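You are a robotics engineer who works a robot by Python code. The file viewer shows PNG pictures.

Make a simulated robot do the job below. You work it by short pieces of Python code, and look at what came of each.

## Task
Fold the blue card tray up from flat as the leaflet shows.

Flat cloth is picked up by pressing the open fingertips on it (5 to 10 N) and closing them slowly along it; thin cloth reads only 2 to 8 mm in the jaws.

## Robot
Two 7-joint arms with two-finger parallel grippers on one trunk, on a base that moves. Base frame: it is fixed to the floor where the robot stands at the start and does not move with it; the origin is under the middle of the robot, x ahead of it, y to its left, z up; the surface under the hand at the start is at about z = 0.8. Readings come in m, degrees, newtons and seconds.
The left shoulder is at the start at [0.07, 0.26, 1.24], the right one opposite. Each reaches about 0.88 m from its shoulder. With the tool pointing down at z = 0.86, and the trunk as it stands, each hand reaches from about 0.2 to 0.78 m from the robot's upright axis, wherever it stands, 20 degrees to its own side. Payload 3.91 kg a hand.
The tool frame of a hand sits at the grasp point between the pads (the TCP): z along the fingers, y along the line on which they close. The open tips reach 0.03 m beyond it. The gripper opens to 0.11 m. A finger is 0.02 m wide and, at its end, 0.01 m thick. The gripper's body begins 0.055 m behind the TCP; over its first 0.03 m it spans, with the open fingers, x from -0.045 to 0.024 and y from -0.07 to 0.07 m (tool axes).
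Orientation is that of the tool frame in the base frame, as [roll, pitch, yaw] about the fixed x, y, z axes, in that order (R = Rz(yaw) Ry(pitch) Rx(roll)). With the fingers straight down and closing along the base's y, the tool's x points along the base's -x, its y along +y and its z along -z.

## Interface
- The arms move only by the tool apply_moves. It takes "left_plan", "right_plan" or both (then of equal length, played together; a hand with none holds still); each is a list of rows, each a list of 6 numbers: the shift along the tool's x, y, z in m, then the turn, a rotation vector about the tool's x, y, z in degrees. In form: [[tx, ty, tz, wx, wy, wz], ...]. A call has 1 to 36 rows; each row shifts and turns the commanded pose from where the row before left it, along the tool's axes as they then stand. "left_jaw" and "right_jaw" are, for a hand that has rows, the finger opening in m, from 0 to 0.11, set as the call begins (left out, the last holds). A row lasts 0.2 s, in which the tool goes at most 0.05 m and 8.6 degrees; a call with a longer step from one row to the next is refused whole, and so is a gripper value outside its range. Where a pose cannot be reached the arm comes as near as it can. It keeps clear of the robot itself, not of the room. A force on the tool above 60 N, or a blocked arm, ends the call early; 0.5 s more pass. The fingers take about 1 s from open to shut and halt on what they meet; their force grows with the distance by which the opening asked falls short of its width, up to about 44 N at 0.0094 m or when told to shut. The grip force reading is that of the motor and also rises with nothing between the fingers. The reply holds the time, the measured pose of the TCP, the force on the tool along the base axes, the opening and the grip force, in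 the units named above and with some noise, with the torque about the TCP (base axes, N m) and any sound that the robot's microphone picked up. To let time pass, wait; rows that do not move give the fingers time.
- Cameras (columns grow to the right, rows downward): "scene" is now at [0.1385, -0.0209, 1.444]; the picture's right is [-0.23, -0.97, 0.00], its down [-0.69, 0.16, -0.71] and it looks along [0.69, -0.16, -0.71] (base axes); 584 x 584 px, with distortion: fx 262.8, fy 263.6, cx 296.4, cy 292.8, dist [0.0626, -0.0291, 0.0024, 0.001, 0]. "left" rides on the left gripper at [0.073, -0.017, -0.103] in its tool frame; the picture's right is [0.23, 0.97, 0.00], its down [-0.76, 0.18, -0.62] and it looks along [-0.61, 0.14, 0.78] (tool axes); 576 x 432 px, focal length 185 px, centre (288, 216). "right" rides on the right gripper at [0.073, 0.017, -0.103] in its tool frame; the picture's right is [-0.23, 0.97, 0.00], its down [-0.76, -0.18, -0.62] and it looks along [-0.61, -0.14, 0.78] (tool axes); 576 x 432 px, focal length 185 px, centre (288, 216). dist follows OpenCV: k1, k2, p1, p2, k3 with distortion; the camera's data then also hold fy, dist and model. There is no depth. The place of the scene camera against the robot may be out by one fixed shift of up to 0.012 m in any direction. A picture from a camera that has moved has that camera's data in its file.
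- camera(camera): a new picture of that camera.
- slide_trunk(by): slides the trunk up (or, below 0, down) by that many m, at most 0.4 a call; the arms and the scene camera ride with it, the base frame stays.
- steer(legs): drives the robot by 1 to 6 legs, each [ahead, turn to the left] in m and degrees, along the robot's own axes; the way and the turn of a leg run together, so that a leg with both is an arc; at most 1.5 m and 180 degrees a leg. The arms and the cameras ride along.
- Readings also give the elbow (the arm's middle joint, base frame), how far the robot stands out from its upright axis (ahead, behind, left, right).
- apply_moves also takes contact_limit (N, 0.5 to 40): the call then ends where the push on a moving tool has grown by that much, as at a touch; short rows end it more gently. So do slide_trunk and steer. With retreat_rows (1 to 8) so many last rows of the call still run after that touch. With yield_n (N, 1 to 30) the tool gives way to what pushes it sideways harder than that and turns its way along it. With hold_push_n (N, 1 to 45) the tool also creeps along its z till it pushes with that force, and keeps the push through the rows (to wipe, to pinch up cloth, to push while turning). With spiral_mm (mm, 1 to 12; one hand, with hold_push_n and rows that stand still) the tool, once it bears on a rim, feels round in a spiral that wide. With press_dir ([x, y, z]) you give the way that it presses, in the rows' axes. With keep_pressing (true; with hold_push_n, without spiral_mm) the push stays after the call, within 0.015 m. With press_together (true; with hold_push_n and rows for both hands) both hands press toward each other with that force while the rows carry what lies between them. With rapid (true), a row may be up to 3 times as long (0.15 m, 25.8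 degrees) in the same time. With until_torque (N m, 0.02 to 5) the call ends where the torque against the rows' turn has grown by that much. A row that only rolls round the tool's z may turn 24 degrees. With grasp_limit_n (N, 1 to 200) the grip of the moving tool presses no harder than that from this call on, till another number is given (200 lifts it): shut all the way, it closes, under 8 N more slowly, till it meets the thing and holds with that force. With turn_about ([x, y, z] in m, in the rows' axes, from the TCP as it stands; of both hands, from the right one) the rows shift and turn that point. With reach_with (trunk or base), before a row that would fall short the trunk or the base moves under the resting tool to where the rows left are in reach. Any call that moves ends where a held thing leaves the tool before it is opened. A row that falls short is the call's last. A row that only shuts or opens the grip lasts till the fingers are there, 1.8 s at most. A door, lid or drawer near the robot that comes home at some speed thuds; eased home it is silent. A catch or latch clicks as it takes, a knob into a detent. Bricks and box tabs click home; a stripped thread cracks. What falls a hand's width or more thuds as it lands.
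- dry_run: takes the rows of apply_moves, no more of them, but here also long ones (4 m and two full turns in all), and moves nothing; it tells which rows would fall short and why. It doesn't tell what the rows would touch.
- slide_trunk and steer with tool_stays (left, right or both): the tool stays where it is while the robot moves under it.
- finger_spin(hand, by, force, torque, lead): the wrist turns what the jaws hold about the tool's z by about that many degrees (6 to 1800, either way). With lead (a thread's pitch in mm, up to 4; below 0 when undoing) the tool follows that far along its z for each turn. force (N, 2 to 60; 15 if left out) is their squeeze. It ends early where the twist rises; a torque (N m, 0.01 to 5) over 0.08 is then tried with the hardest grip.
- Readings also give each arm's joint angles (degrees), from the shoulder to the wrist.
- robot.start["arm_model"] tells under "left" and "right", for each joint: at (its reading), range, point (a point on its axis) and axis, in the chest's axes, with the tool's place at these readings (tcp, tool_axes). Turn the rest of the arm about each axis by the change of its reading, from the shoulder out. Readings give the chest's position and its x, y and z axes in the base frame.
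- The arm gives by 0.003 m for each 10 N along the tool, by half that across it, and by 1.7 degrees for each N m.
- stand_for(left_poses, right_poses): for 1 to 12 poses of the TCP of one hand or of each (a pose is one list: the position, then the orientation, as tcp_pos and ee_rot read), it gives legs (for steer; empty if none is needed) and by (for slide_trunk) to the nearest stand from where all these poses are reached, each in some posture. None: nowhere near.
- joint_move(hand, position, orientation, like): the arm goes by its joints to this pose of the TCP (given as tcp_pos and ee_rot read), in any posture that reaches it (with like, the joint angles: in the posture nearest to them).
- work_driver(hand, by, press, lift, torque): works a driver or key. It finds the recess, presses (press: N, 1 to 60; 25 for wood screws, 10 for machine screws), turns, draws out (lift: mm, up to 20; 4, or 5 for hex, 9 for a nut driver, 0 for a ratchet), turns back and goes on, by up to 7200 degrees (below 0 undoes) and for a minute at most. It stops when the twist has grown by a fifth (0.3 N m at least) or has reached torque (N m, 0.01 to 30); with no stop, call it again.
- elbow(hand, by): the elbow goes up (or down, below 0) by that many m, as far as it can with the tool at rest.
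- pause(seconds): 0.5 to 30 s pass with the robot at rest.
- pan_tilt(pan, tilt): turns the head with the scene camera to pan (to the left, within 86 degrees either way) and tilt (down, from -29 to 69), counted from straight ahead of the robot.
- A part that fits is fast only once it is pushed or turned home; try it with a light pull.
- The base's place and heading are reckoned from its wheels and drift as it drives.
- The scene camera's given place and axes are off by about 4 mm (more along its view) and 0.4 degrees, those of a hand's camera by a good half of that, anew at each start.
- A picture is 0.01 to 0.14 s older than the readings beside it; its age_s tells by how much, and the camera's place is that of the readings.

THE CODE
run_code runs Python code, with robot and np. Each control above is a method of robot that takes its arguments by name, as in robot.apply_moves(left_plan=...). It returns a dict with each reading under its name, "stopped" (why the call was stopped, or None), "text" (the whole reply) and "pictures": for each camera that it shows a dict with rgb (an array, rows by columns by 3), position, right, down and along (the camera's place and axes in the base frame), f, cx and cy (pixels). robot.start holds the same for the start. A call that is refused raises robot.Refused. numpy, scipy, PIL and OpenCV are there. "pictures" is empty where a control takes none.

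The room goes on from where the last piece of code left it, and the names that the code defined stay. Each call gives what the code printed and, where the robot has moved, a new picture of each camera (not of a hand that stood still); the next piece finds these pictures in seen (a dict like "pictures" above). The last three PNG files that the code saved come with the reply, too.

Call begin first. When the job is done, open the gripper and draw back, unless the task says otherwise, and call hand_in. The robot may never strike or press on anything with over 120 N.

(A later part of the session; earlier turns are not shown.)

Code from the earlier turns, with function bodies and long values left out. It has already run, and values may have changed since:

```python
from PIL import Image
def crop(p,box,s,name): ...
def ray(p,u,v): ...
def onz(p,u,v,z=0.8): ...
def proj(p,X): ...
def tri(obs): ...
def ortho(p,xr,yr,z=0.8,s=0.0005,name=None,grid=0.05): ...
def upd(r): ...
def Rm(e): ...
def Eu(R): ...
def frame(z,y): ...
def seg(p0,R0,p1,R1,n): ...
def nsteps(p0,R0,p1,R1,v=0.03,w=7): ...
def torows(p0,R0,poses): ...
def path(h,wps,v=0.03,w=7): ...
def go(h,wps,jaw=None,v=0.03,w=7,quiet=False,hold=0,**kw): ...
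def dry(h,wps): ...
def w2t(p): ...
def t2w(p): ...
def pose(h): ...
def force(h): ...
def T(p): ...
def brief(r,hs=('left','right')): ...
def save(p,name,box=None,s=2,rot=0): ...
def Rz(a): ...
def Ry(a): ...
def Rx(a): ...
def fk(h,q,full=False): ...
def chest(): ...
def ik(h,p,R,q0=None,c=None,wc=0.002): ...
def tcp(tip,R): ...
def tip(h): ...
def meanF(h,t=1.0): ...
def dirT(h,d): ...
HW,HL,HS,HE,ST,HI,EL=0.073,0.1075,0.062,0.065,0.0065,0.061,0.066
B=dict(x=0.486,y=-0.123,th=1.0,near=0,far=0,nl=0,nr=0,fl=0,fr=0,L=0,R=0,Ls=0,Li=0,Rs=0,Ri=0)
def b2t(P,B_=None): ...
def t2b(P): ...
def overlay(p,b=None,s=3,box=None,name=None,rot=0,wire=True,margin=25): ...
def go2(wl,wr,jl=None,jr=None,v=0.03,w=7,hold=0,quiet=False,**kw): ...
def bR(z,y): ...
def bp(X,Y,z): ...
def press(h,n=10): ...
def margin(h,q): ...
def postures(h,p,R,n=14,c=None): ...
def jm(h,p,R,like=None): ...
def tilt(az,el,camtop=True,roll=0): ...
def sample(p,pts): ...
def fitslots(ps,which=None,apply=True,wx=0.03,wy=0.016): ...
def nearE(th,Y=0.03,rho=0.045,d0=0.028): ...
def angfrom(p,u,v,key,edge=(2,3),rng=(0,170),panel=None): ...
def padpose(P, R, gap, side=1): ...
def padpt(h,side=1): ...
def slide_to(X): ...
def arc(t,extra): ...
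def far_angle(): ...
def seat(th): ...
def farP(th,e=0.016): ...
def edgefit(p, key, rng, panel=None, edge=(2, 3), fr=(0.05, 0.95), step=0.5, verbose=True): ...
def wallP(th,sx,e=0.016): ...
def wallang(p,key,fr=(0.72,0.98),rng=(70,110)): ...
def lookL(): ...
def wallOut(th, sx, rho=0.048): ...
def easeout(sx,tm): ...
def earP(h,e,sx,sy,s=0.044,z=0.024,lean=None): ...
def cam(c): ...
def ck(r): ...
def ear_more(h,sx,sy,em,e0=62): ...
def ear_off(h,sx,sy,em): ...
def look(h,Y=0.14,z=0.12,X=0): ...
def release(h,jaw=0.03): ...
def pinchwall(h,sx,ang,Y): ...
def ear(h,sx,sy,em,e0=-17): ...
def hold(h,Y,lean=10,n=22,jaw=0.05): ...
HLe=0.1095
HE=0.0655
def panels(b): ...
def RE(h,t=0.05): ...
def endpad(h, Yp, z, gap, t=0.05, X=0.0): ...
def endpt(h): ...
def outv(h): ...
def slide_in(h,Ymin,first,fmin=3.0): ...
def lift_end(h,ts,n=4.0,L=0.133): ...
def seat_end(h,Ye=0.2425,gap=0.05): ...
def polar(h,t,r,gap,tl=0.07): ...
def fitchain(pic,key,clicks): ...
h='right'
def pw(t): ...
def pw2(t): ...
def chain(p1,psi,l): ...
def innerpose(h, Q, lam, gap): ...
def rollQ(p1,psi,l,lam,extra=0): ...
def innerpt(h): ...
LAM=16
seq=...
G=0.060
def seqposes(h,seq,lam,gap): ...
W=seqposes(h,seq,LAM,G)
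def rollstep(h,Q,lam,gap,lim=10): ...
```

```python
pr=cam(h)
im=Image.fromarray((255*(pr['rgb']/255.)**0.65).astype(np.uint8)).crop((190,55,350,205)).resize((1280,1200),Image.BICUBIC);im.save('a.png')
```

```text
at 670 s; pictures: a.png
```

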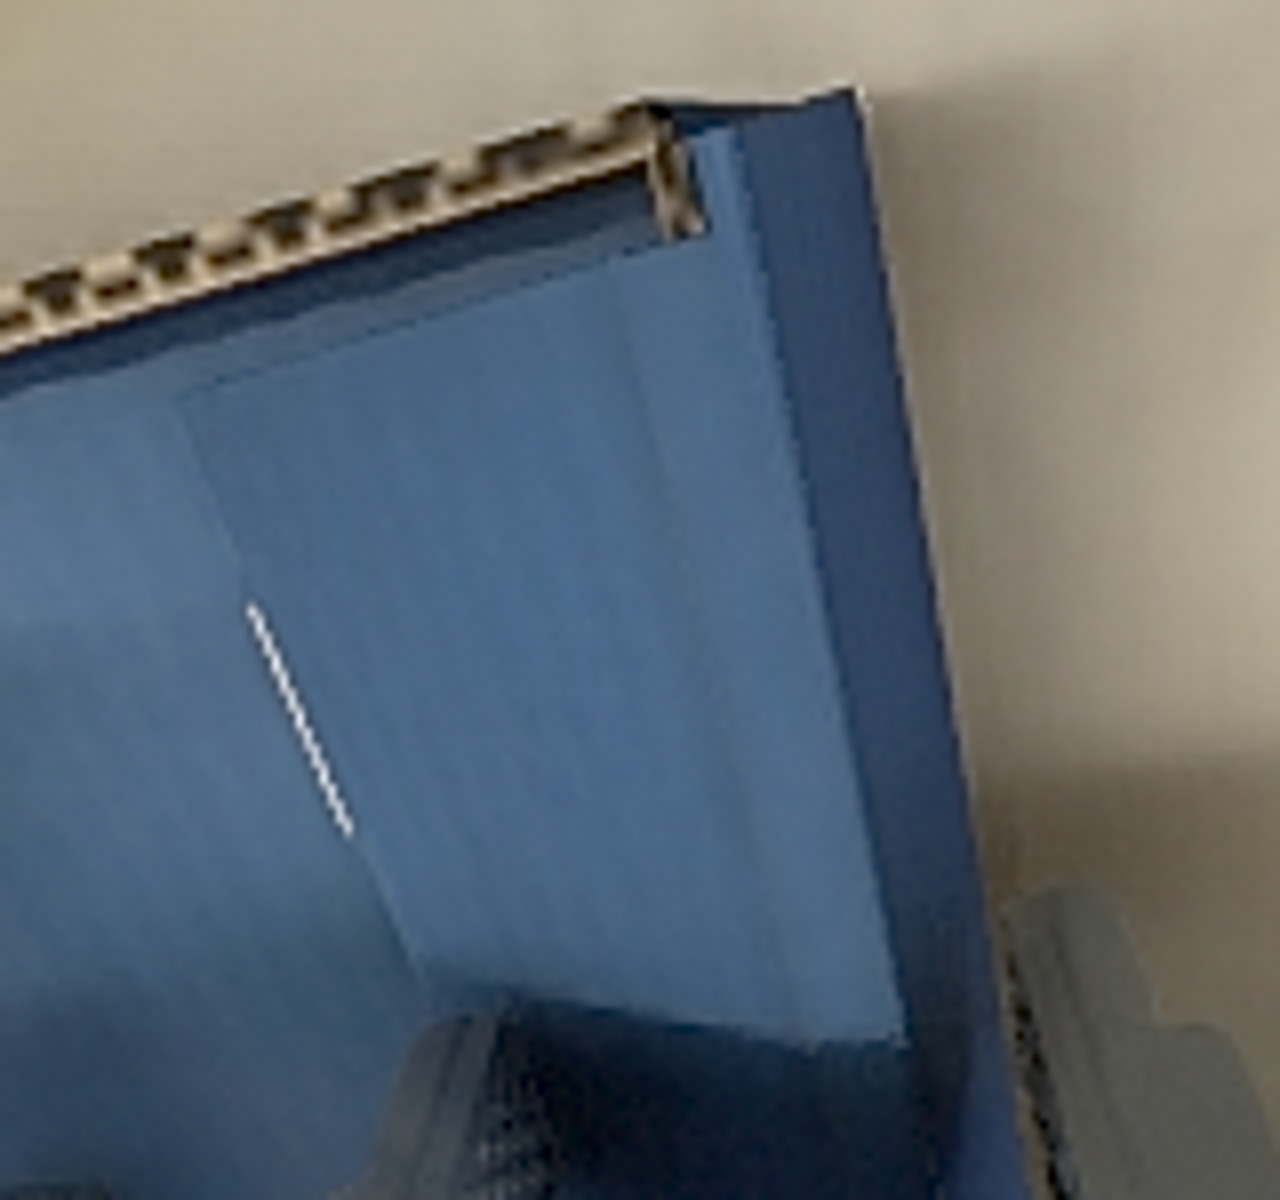

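```python
def secray(p,u,v,sy):
    o,d=ray(p,u,v);o=t2b(o);d=Rz(-B['th'])@d
    return np.array([sy*o[1],o[2]+0.001]),np.array([sy*d[1],d[2]])
def secY(p,u,v,sy,z):
    o,d=secray(p,u,v,sy);return o[0]+d[0]*(z-o[1])/d[1]
cv=lambda a,b:(190+a/8-0.5,55+b/8-0.5)
print('cam',secray(pr,280,100,-1)[0])
for n,pts,zs in(('foot',[(858,88),(990,880)],[0.001]),('top',[(735,128),(905,1020)],[0.067]),('c3',[(612,260),(795,1030)],[0.07,0.066]),('edge',[(175,402),(430,985)],[0.035,0.03,0.025,0.02]),('tab',[(250,605),(350,830)],[0.03,0.025,0.02]),('ear',[(655,200),(700,225)],[0.0615])):
    for q in pts:print(n,[round(secY(pr,*cv(*q),-1,z),4) for z in zs],zs)
print(innerpt(h),endpt(h))
```

```text
cam [0.1309 0.1631]
foot [np.float64(0.1136)] [0.001]
foot [np.float64(0.1145)] [0.001]
top [np.float64(0.1141)] [0.067]
top [np.float64(0.1136)] [0.067]
c3 [np.float64(0.1068), np.float64(0.1057)] [0.07, 0.066]
c3 [np.float64(0.1061), np.float64(0.105)] [0.07, 0.066]
edge [np.float64(0.0599), np.float64(0.0571), np.float64(0.0543), np.float64(0.0515)] [0.035, 0.03, 0.025, 0.02]
edge [np.float64(0.0608), np.float64(0.058), np.float64(0.0553), np.float64(0.0526)] [0.035, 0.03, 0.025, 0.02]
tab [np.float64(0.0561), np.float64(0.0533), np.float64(0.0505)] [0.03, 0.025, 0.02]
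tab [np.float64(0.0565), np.float64(0.0537), np.float64(0.0509)] [0.03, 0.025, 0.02]
ear [np.float64(0.1079)] [0.0615]
ear [np.float64(0.1101)] [0.0615]
[0.0001 0.0701 0.0379] [0.0003 0.1175 0.0309]
at 670 s; pictures: none, as the robot has not moved
```

```python
rollstep(h,(0.080,0.029),4,0.037)
overlay(cam(h),dict(B,R=90,Rs=90,Ri=57),name='a.png',s=5,box=(170,40,380,220),wire=False)
rollstep(h,(0.090,0.024),2,0.026)
overlay(cam(h),dict(B,R=90,Rs=90,Ri=72),name='b.png',s=5,box=(170,40,380,220),wire=False);
print(force('left'))
```

```text
t 672.7 stopped: None
  right [ 0.4946 -0.2258  0.857 ] z [-0.    0.07 -1.  ] y [-0.   -1.   -0.07] F [-1.1  2.4  1.4] M [ 0.09 -0.    0.02] gap 0.0373 0.9 J [  87.   17. -111.  104.  -65.   -8.   -4.]
   inner [-0.0003  0.0793  0.0279] outer [-0.0004  0.1165  0.0252]
t 674.9 stopped: None
  right [ 0.4952 -0.2292  0.8553] z [ 0.01  0.03 -1.  ] y [ 0.   -1.   -0.03] F [0.4 3.1 0.3] M [ 0.08 -0.01  0.01] gap 0.0268 1.7 J [  87.   16. -112.  104.  -66.   -8.   -3.]
   inner [0.0006 0.089  0.0253] outer [0.0005 0.1157 0.0244]
[-0.4064 -0.3533 26.7   ]
at 675 s; pictures: scene, right, a.png, b.png
```

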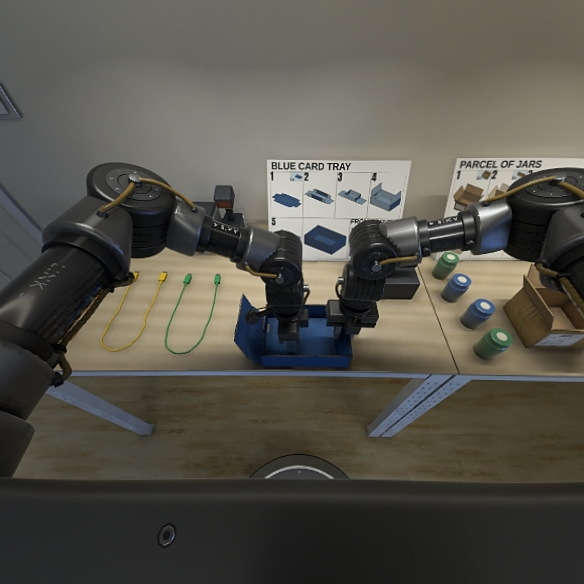

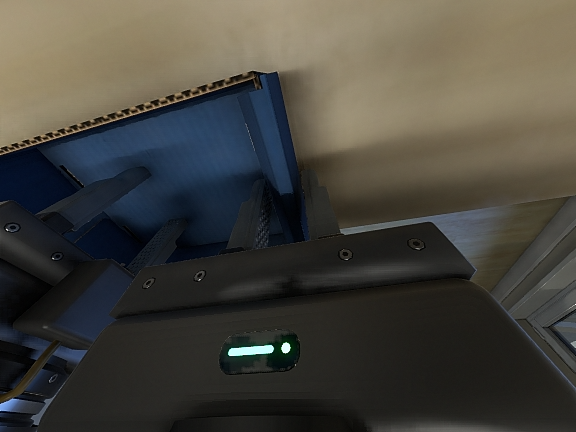

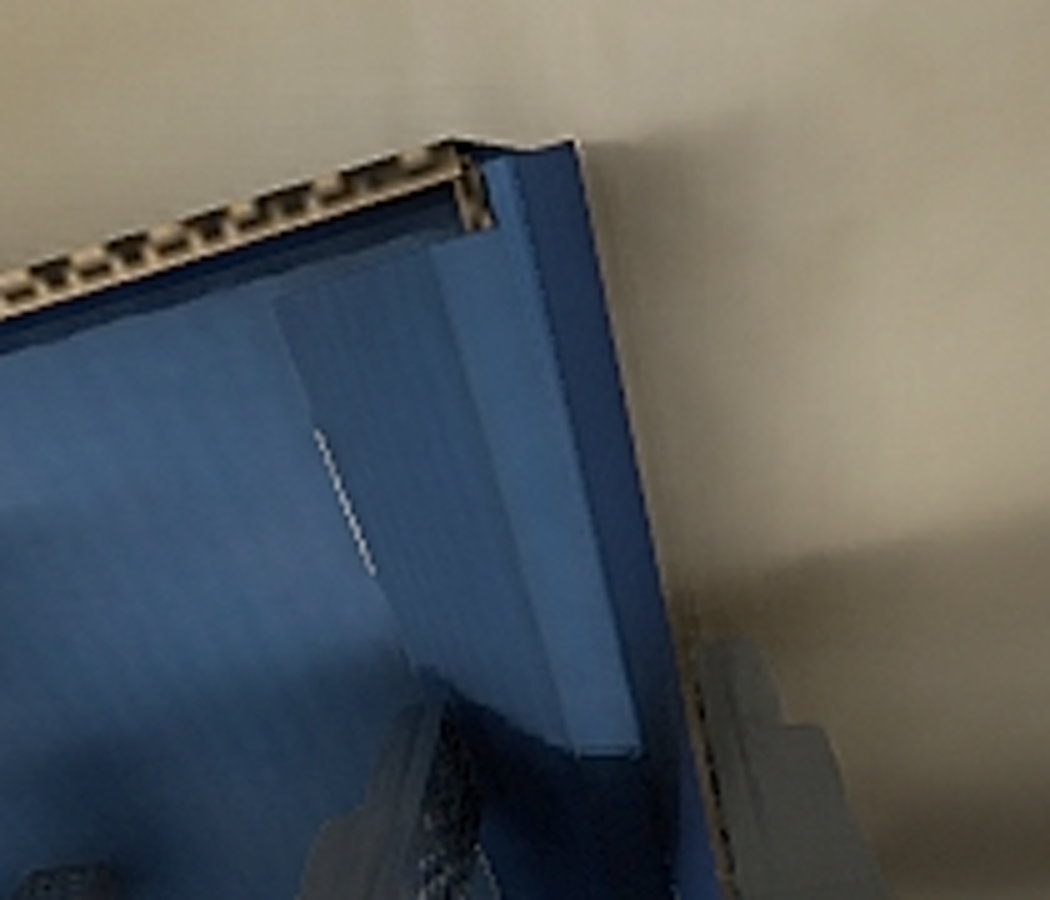

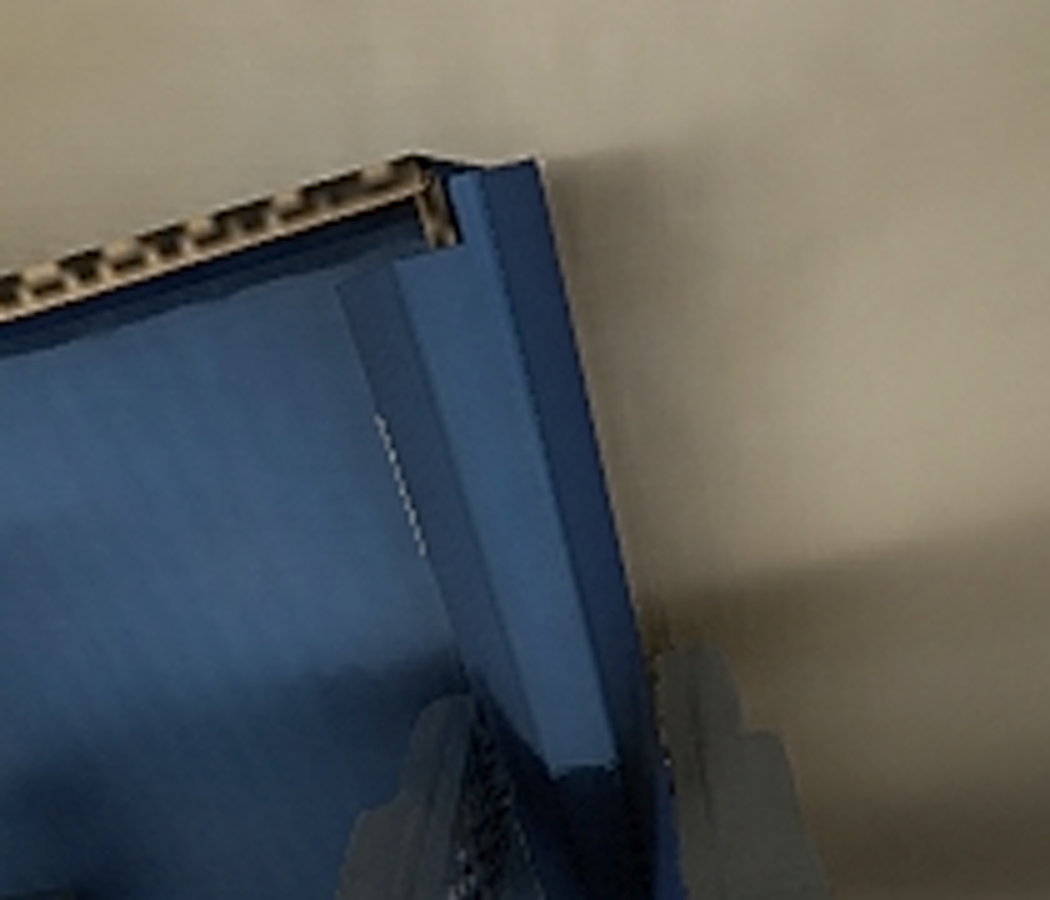

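```python
import inspect
print(B); print(seq)
print(innerpt('right'),endpt('right'))
p=cam('right'); save(p,'r.png'); p=cam('scene'); save(p,'s.png'); p=cam('left'); save(p,'l.png')
```

```text
{'x': 0.4945, 'y': -0.1258, 'th': 0.2, 'near': 88.5, 'far': 90, 'nl': 90, 'nr': 90, 'fl': 90, 'fr': 90, 'L': 60, 'R': 60, 'Ls': 9, 'Li': 9, 'Rs': 9, 'Ri': 9}
[(60, 18, 0.04, 0.012), (60, 18, 0.04, 0), (70, 24, 0.04, 0), (80, 30, 0.04, 0), (90, 38, 0.04, 0), (90, 50, 0.041, 0), (90, 62, 0.043, 0), (90, 74, 0.045, 0), (90, 86, 0.047, 0), (90, 98, 0.048, 0)]
[0.0006 0.089  0.0253] [0.0005 0.1157 0.0244]
at 675 s; pictures: r.png, s.png, l.png
```

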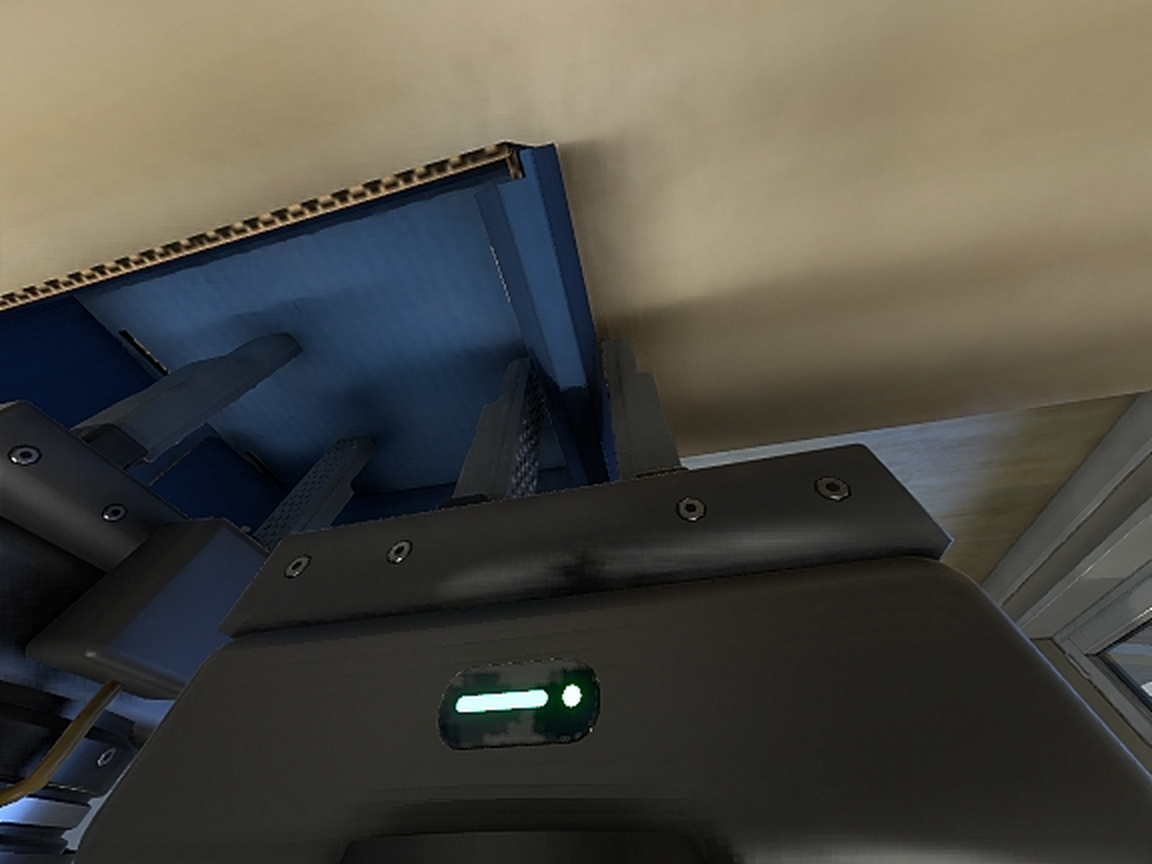

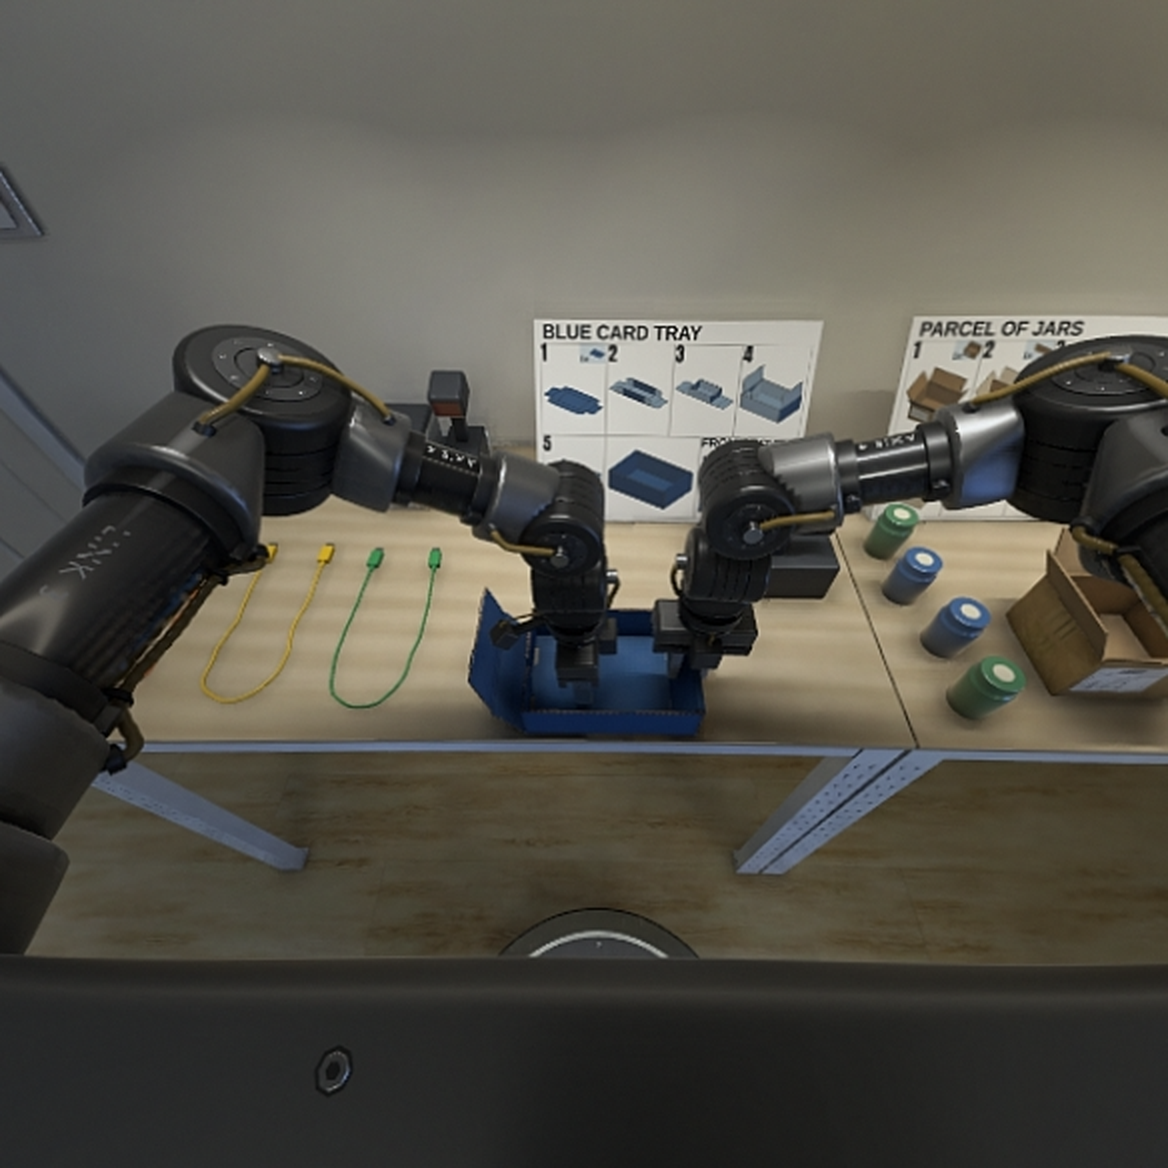

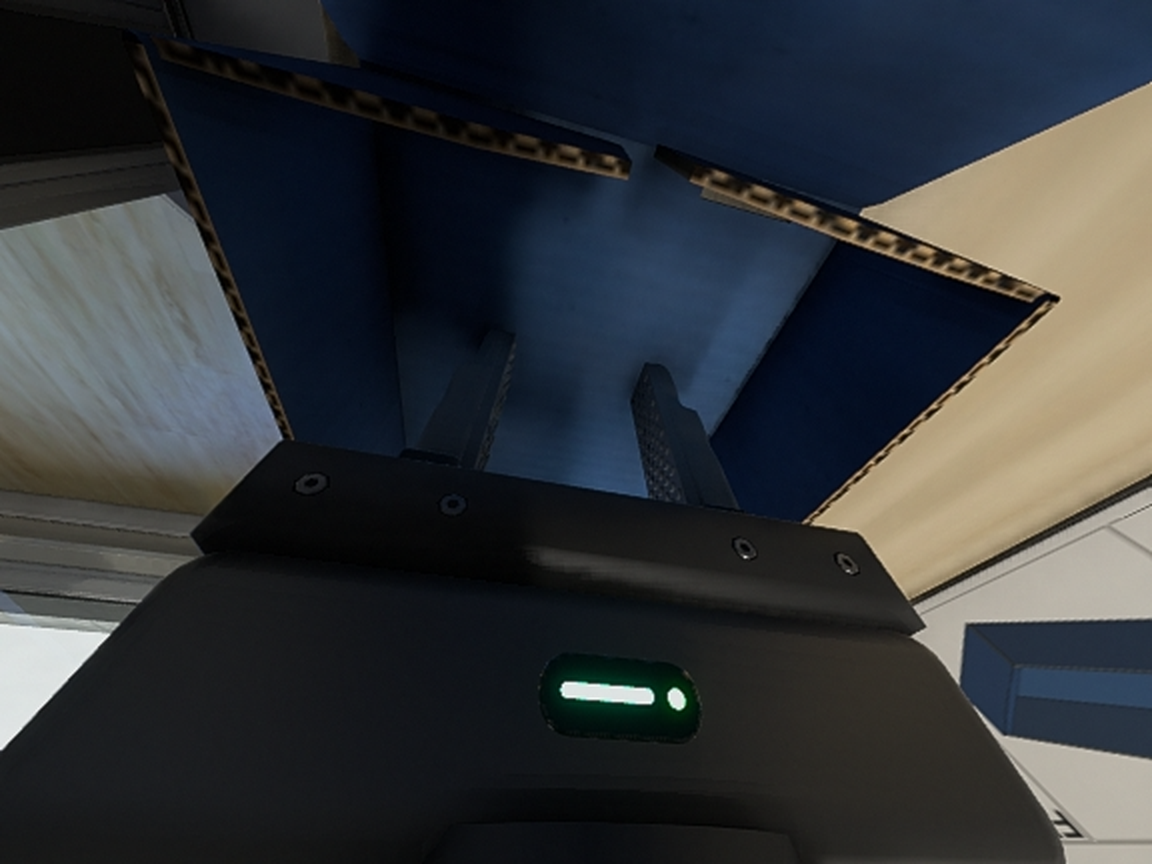

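```python
h='right'
r=rollstep(h,(0.0955,0.022),0,0.020)
print(r['text'])
p=cam('right'); save(p,'r.png',box=(200,40,360,280),s=4)
```

```text
t 676.9 stopped: None
  right [ 0.4947 -0.2277  0.8543] z [ 0.    0.01 -1.  ] y [ 0.01 -1.   -0.01] F [0.3 7.3 6.4] M [ 0.42 -0.    0.02] gap 0.0225 10.1 J [  87.   15. -112.  103.  -68.   -8.   -2.]
   inner [-0.0001  0.0903  0.0239] outer [-0.      0.1128  0.0237]
time: 676.9
left_tcp_pos: [0.6112, -0.1854, 0.833]
left_ee_rot: [179.7, 3.1, 70.8]
left_contact_force: [-0.3, -0.2, 28.0]
left_mean force: [0.02, -0.98, 28.14]
left_still pressing with: 28
left_moment: [0.28, 0.13, 0.0]
left_finger_gap: 0.05
left_grasp_force: 0.1
left_joint angles: [87.9, 1.3, -118.1, 93.0, -58.9, -3.6, 90.6]
left_elbow: [0.6698, 0.0216, 1.2098]
right_tcp_pos: [0.569, -0.3131, 0.8543]
right_ee_rot: [-179.4, -0.2, -18.9]
right_contact_force: [2.7, 6.8, 6.4]
right_mean force: [2.48, 7.0, 6.68]
right_moment: [0.4, -0.14, 0.02]
right_finger_gap: 0.0225
right_grasp_force: 10.1
right_joint angles: [87.4, 14.9, -112.3, 103.1, -67.5, -7.5, -2.4]
right_elbow: [0.4817, -0.511, 1.2088]
right joints allow a turn about the tool's z of: [170.0, -180.0]
trunk travel left (down, up): [-0.749, 0.191]
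robot x, y, heading: [0.1707, -0.0602, -18.5]
stands out: [0.561, 0.284, 0.33, 0.396]
chest position: [0.1647, -0.0592, 1.2375]
chest axes: [[0.9479, -0.3184, 0.0026], [0.3184, 0.9479, -0.0007], [-0.0022, 0.0015, 1.0]]
head pan, tilt: [0.0, 51.9]
at 677 s; pictures: scene, right, r.png
```

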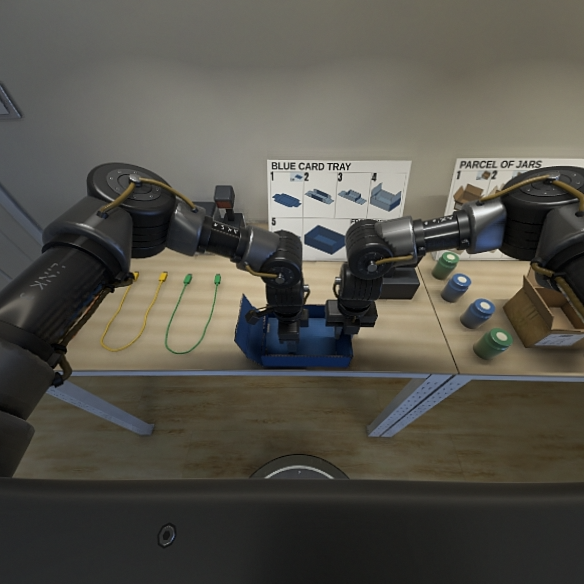

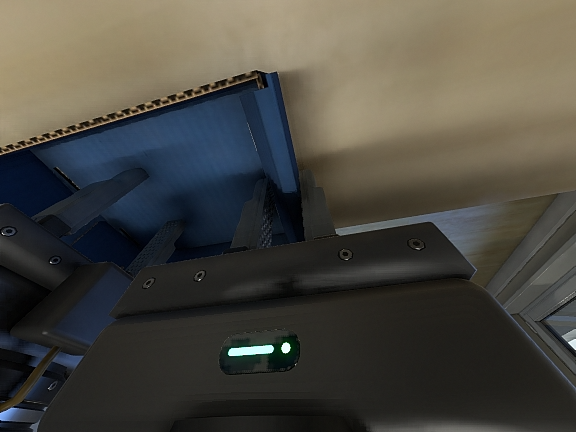

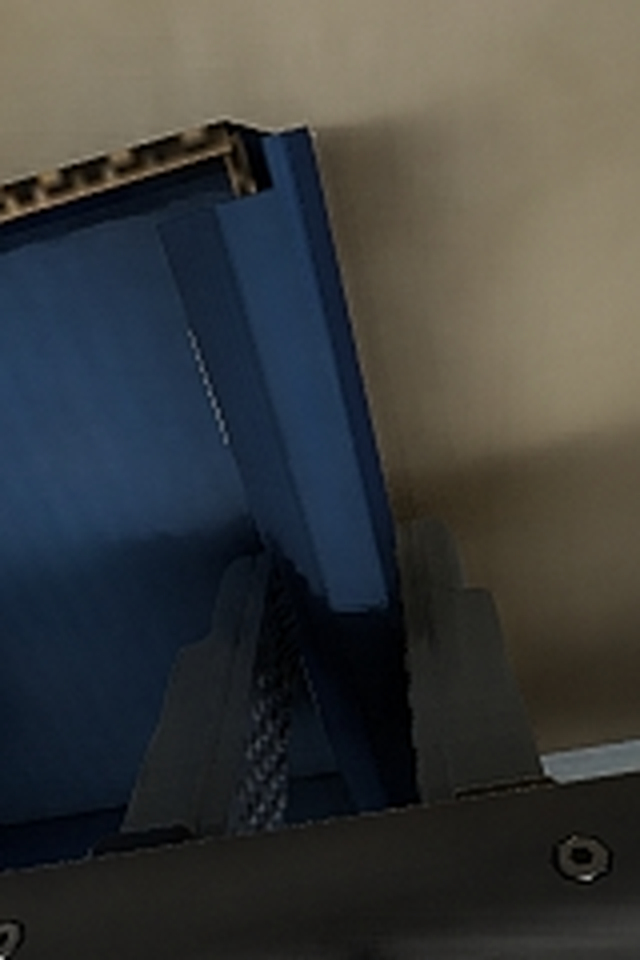

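```python
b=dict(B);b.update(R=90,Rs=90,Ri=72)
p=cam('right'); overlay(p,b,s=6,box=(215,55,335,250),name='o.png'); save(p,'r.png',box=(215,55,335,250),s=6)
p2=cam('scene'); save(p2,'s.png',box=(290,290,390,385),s=8)
print(t2b(p['position']) if False else '')
```

```text
at 677 s; pictures: o.png, r.png, s.png
```

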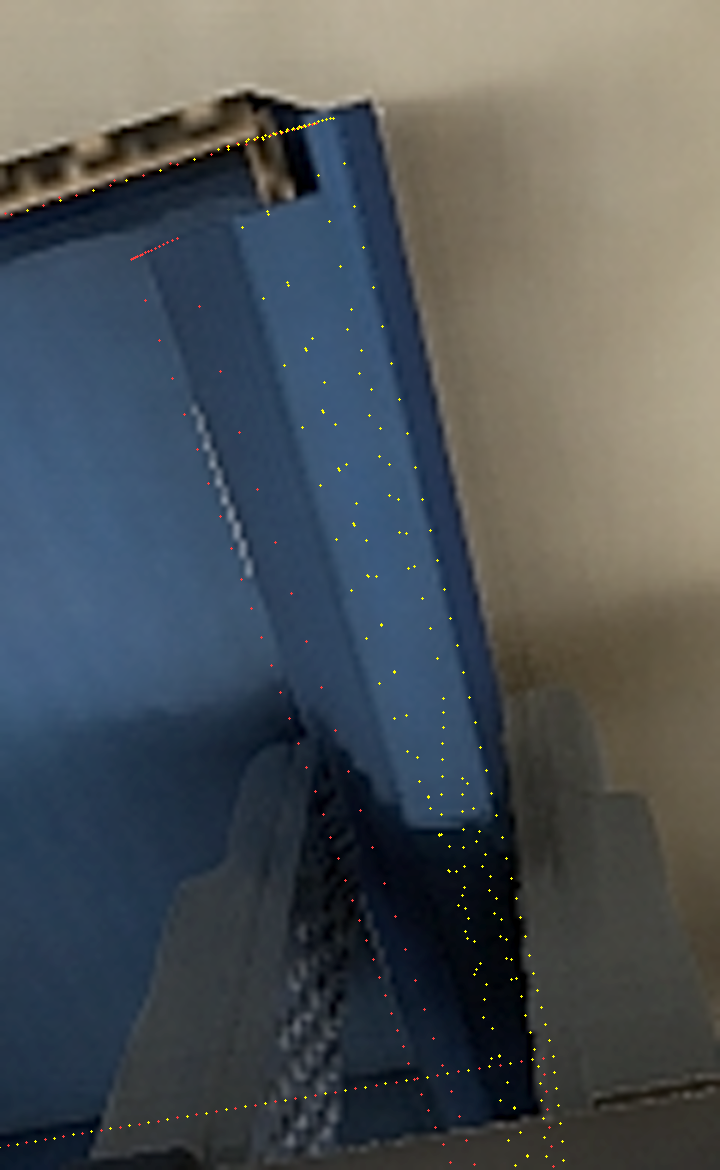

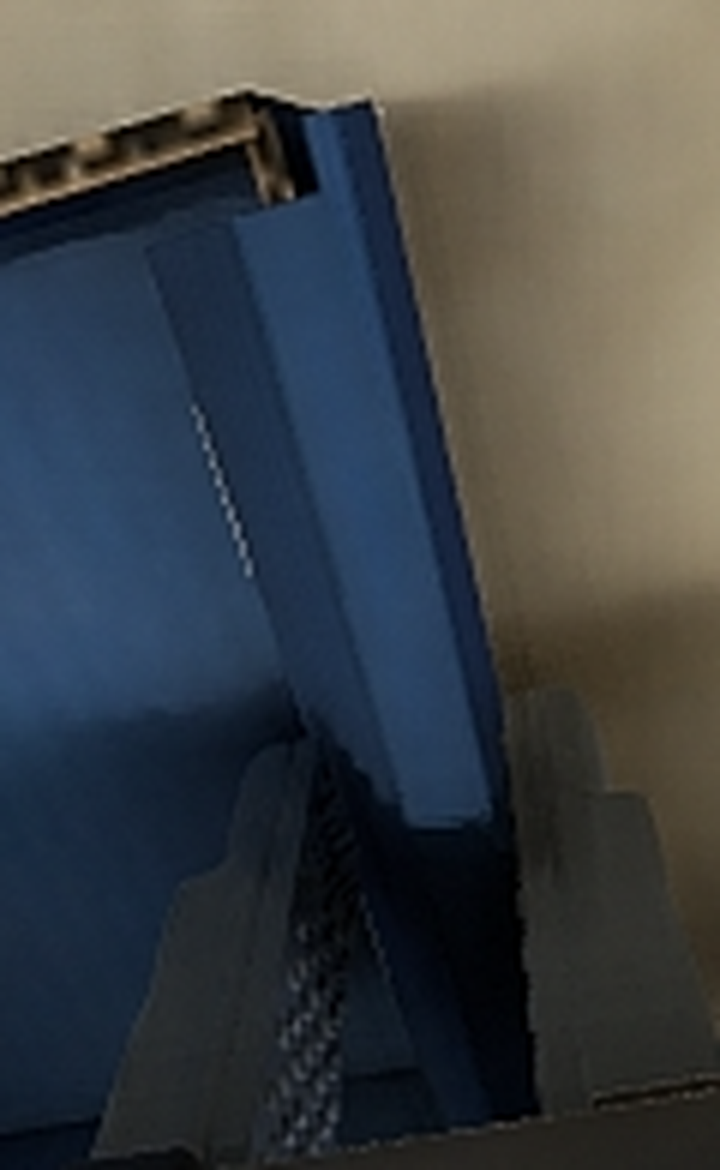

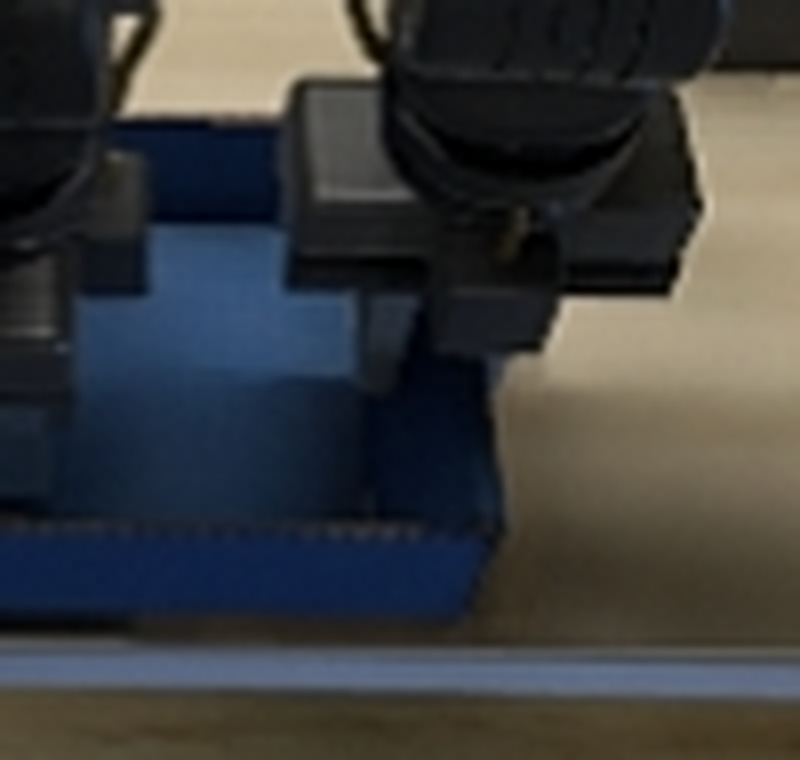

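```python
p0,R0=pose(h)
r=go(h,[(p0+0.001*outv(h),None)],jaw=0.0168,hold=5,quiet=True)
brief(r,(h,));print('   inner',innerpt(h),'outer',endpt(h))
p=cam('right'); save(p,'r.png',box=(215,55,335,250),s=5)
```

```text
t 678.2 stopped: None
  right [ 0.4952 -0.2291  0.8554] z [ 0.    0.02 -1.  ] y [ 0.   -1.   -0.02] F [-1.   6.4  7.3] M [ 0.78 -0.01 -0.01] gap 0.0206 18.9 J [  87.   16. -112.  103.  -67.   -8.   -3.]
   inner [0.0004 0.0925 0.0251] outer [0.0004 0.1131 0.0247]
at 678 s; pictures: scene, r.png
```

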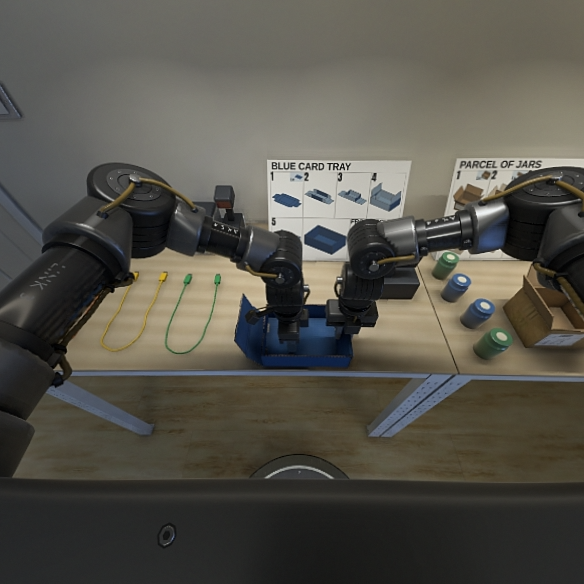

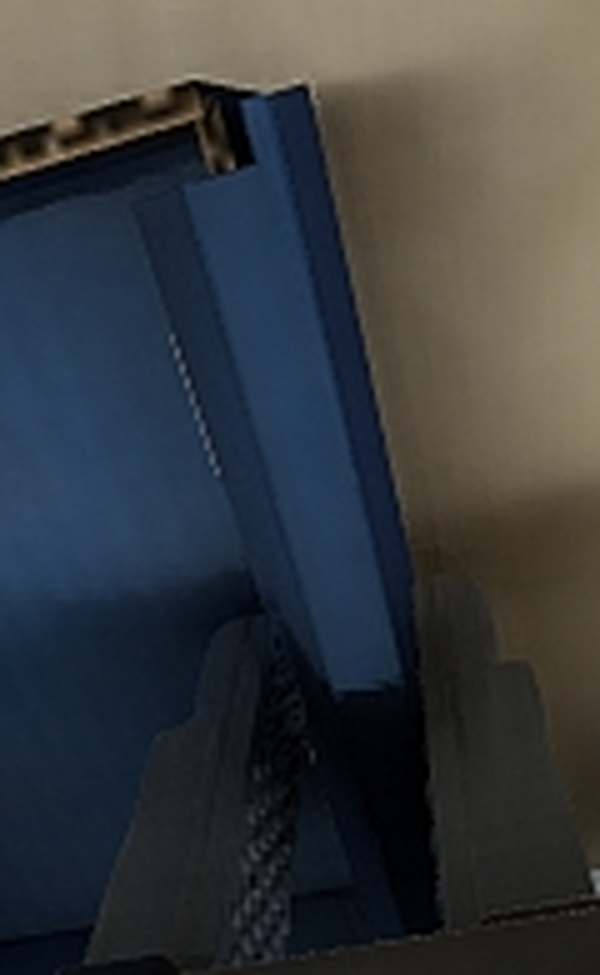

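```python
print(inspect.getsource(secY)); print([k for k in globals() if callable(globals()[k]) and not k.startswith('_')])
def bray(p,u,v):
    d=p['along']+p['right']*(u-p['cx'])/p['f']+p['down']*(v-p['cy'])/p['f'];return d
def bpz(p,u,v,z):
    d=bray(p,u,v);zz=bp(0,0,z)[2];return t2b(p['position']+d*(zz-p['position'][2])/d[2])
print(t2b(p['position']))
for nm,(u,v) in dict(tab0=(172,335),tab1=(218,475),corner=(133,207),hinge=(183,188),wtop_in=(243,100),wtop_out=(268,97),wbot=(305,86)).items():
    U,V=215+(u+.5)/5-.5,55+(v+.5)/5-.5
    print(nm,[bpz(p,U,V,z).round(4) for z in ((0.0,0.003,0.008) if nm in('tab0','tab1','corner','wbot') else (0.064,0.068))])
```

```text
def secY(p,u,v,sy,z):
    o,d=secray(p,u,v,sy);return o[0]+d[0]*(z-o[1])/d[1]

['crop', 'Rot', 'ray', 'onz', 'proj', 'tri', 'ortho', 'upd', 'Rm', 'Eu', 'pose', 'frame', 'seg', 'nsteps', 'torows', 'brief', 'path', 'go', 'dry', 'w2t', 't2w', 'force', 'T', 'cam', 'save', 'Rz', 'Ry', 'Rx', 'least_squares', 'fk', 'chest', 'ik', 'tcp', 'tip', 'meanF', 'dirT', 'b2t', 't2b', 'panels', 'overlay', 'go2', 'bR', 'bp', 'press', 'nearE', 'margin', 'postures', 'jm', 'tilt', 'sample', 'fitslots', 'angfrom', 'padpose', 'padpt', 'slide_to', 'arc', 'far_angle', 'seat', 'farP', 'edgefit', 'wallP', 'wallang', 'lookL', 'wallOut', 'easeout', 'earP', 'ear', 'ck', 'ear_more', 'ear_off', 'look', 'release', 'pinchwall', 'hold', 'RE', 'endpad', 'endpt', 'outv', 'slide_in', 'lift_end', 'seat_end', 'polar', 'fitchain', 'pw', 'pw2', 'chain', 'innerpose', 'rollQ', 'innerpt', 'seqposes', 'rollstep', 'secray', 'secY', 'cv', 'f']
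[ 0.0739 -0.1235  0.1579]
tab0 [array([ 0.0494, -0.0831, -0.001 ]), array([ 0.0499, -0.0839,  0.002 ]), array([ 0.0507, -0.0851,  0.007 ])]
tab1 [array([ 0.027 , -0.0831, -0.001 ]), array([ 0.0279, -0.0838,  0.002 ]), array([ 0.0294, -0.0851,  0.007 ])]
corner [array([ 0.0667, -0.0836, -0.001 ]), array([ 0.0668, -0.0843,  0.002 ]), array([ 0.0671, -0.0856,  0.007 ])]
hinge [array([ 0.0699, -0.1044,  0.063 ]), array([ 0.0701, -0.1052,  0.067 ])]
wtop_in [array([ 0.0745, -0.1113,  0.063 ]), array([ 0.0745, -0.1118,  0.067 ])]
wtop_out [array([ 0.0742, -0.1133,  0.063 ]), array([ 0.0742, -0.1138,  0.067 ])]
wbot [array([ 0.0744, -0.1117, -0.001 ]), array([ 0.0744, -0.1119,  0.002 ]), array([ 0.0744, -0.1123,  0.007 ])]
at 678 s; pictures: none, as the robot has not moved
```

```python
def st(h,r=None):
    if r is not None: brief(r,(h,))
    print('   inner',innerpt(h).round(4),'outer',endpt(h).round(4))
r=go(h,[(pose(h)[0],None)],jaw=0.034,hold=4,quiet=True);st(h,r)
pA=cam(h)
r=go(h,[innerpose(h,(0.081,0.022),0,0.034),innerpose(h,(0.078,0.013),0,0.034)],v=0.003,w=1.5,contact_limit=8,hold=2,quiet=True);st(h,r)
pB=cam(h)
save(pA,'a.png',box=(200,45,335,250),s=5);save(pB,'b.png',box=(200,45,335,250),s=5)
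```

```text
t 680.0 stopped: None
  right [ 0.4951 -0.229   0.8545] z [ 0.01  0.02 -1.  ] y [ 0.   -1.   -0.02] F [ 0.1  1.5 -0.6] M [0.03 0.03 0.01] gap 0.0341 1.2 J [  87.   15. -112.  103.  -67.   -8.   -3.]
   inner [0.0004 0.0856 0.0244] outer [0.0004 0.1197 0.0236]
t 681.8 stopped: None
  right [ 0.4944 -0.2253  0.8411] z [-0.01 -0.03 -1.  ] y [ 0.   -1.    0.03] F [-0.1  1.1  1.2] M [ 0.03 -0.01  0.03] gap 0.034 0.4 J [  86.   13. -113.  100.  -69.   -7.   -2.]
   inner [-0.0007  0.0833  0.0102] outer [-0.0007  0.1173  0.0111]
at 682 s; pictures: scene, right, a.png, b.png
```

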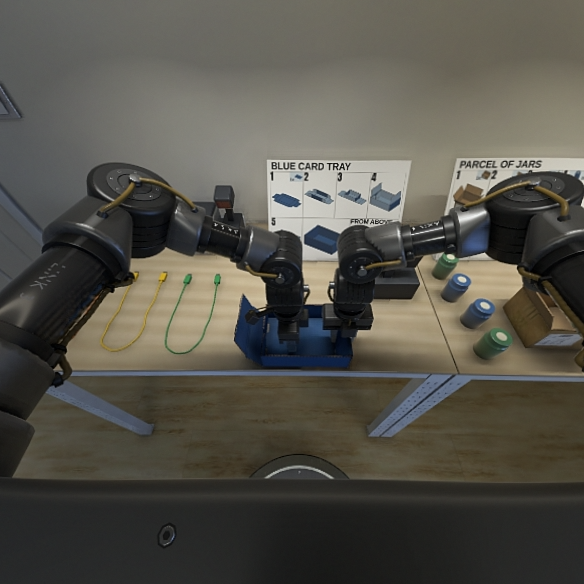

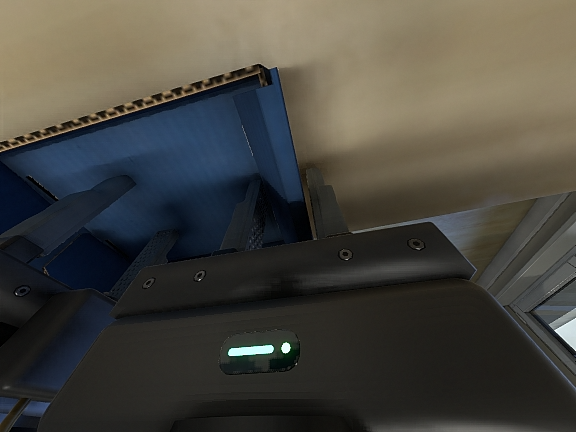

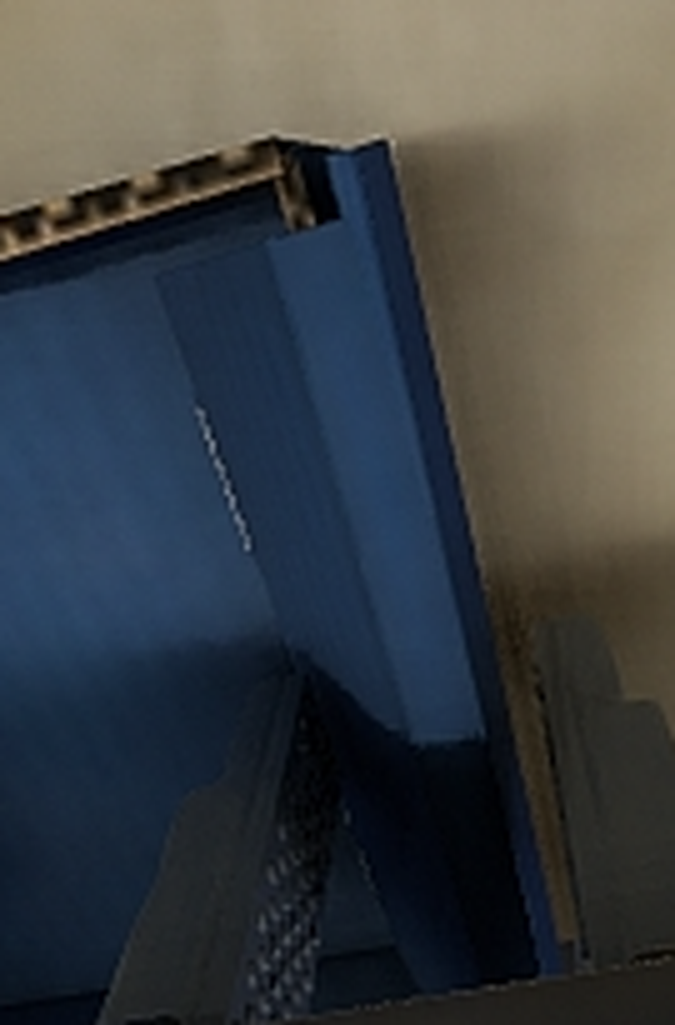

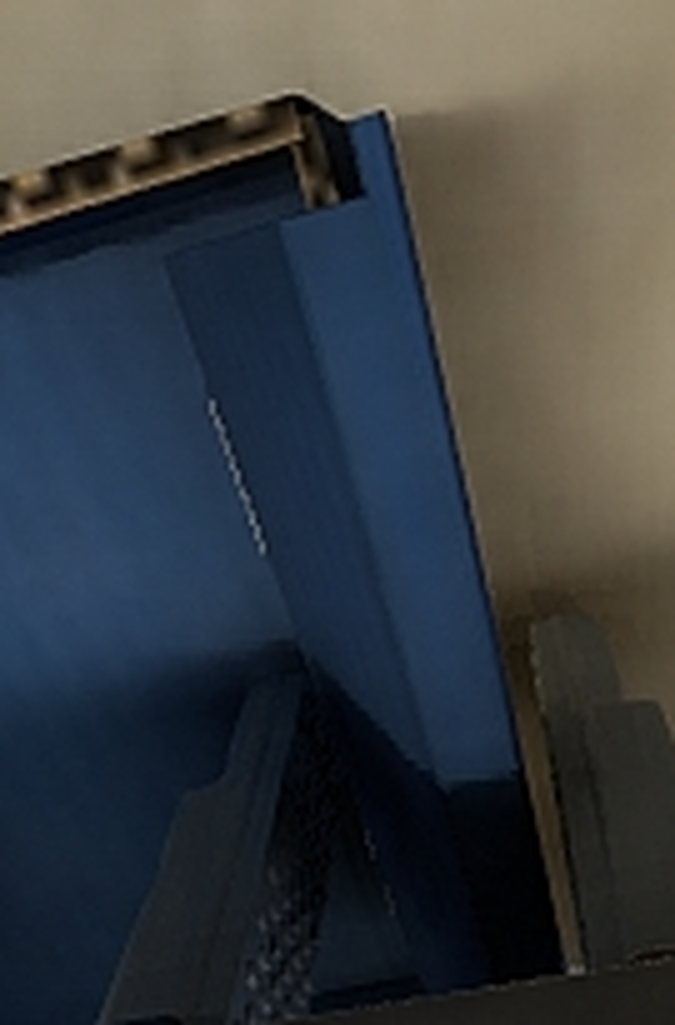

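```python
def nudge(h,do,dz,jaw=None,lim=20):
    p0,R0=pose(h)
    r=go(h,[(p0+do*outv(h)+np.array([0,0,dz]),None)],jaw=jaw,v=0.002,contact_limit=lim,hold=3,quiet=True);st(h,r);return r
for i in range(3):
    r=nudge(h,0.003,0.0015)
    if r['stopped'] or abs(force(h)[1])>15:break
p=cam(h);save(p,'a.png',box=(200,45,335,250),s=5)
```

```text
t 683.0 stopped: None
  right [ 0.4932 -0.2268  0.8436] z [-0.01 -0.03 -1.  ] y [ 0.   -1.    0.03] F [ 0.3  1.8 -0.6] M [ 0.08 -0.05 -0.02] gap 0.034 1.0 J [  86.   13. -113.  101.  -69.   -7.   -2.]
   inner [-0.0018  0.0848  0.0127] outer [-0.0018  0.1188  0.0136]
t 684.2 stopped: None
  right [ 0.4941 -0.2291  0.8443] z [-0.01 -0.02 -1.  ] y [ 0.   -1.    0.02] F [-0.3  6.4 -1.8] M [0.12 0.02 0.  ] gap 0.0347 3.3 J [  86.   13. -113.  101.  -68.   -7.   -3.]
   inner [-0.001   0.0866  0.0134] outer [-0.001   0.1213  0.0142]
t 685.4 stopped: None
  right [ 0.4931 -0.2305  0.845 ] z [-0.01 -0.02 -1.  ] y [ 0.   -1.    0.02] F [-0.5  8.8 -3.5] M [ 0.23 -0.    0.  ] gap 0.0347 4.3 J [  87.   14. -113.  102.  -68.   -7.   -3.]
   inner [-0.002   0.0879  0.0142] outer [-0.002   0.1226  0.0148]
at 685 s; pictures: scene, right, a.png
```

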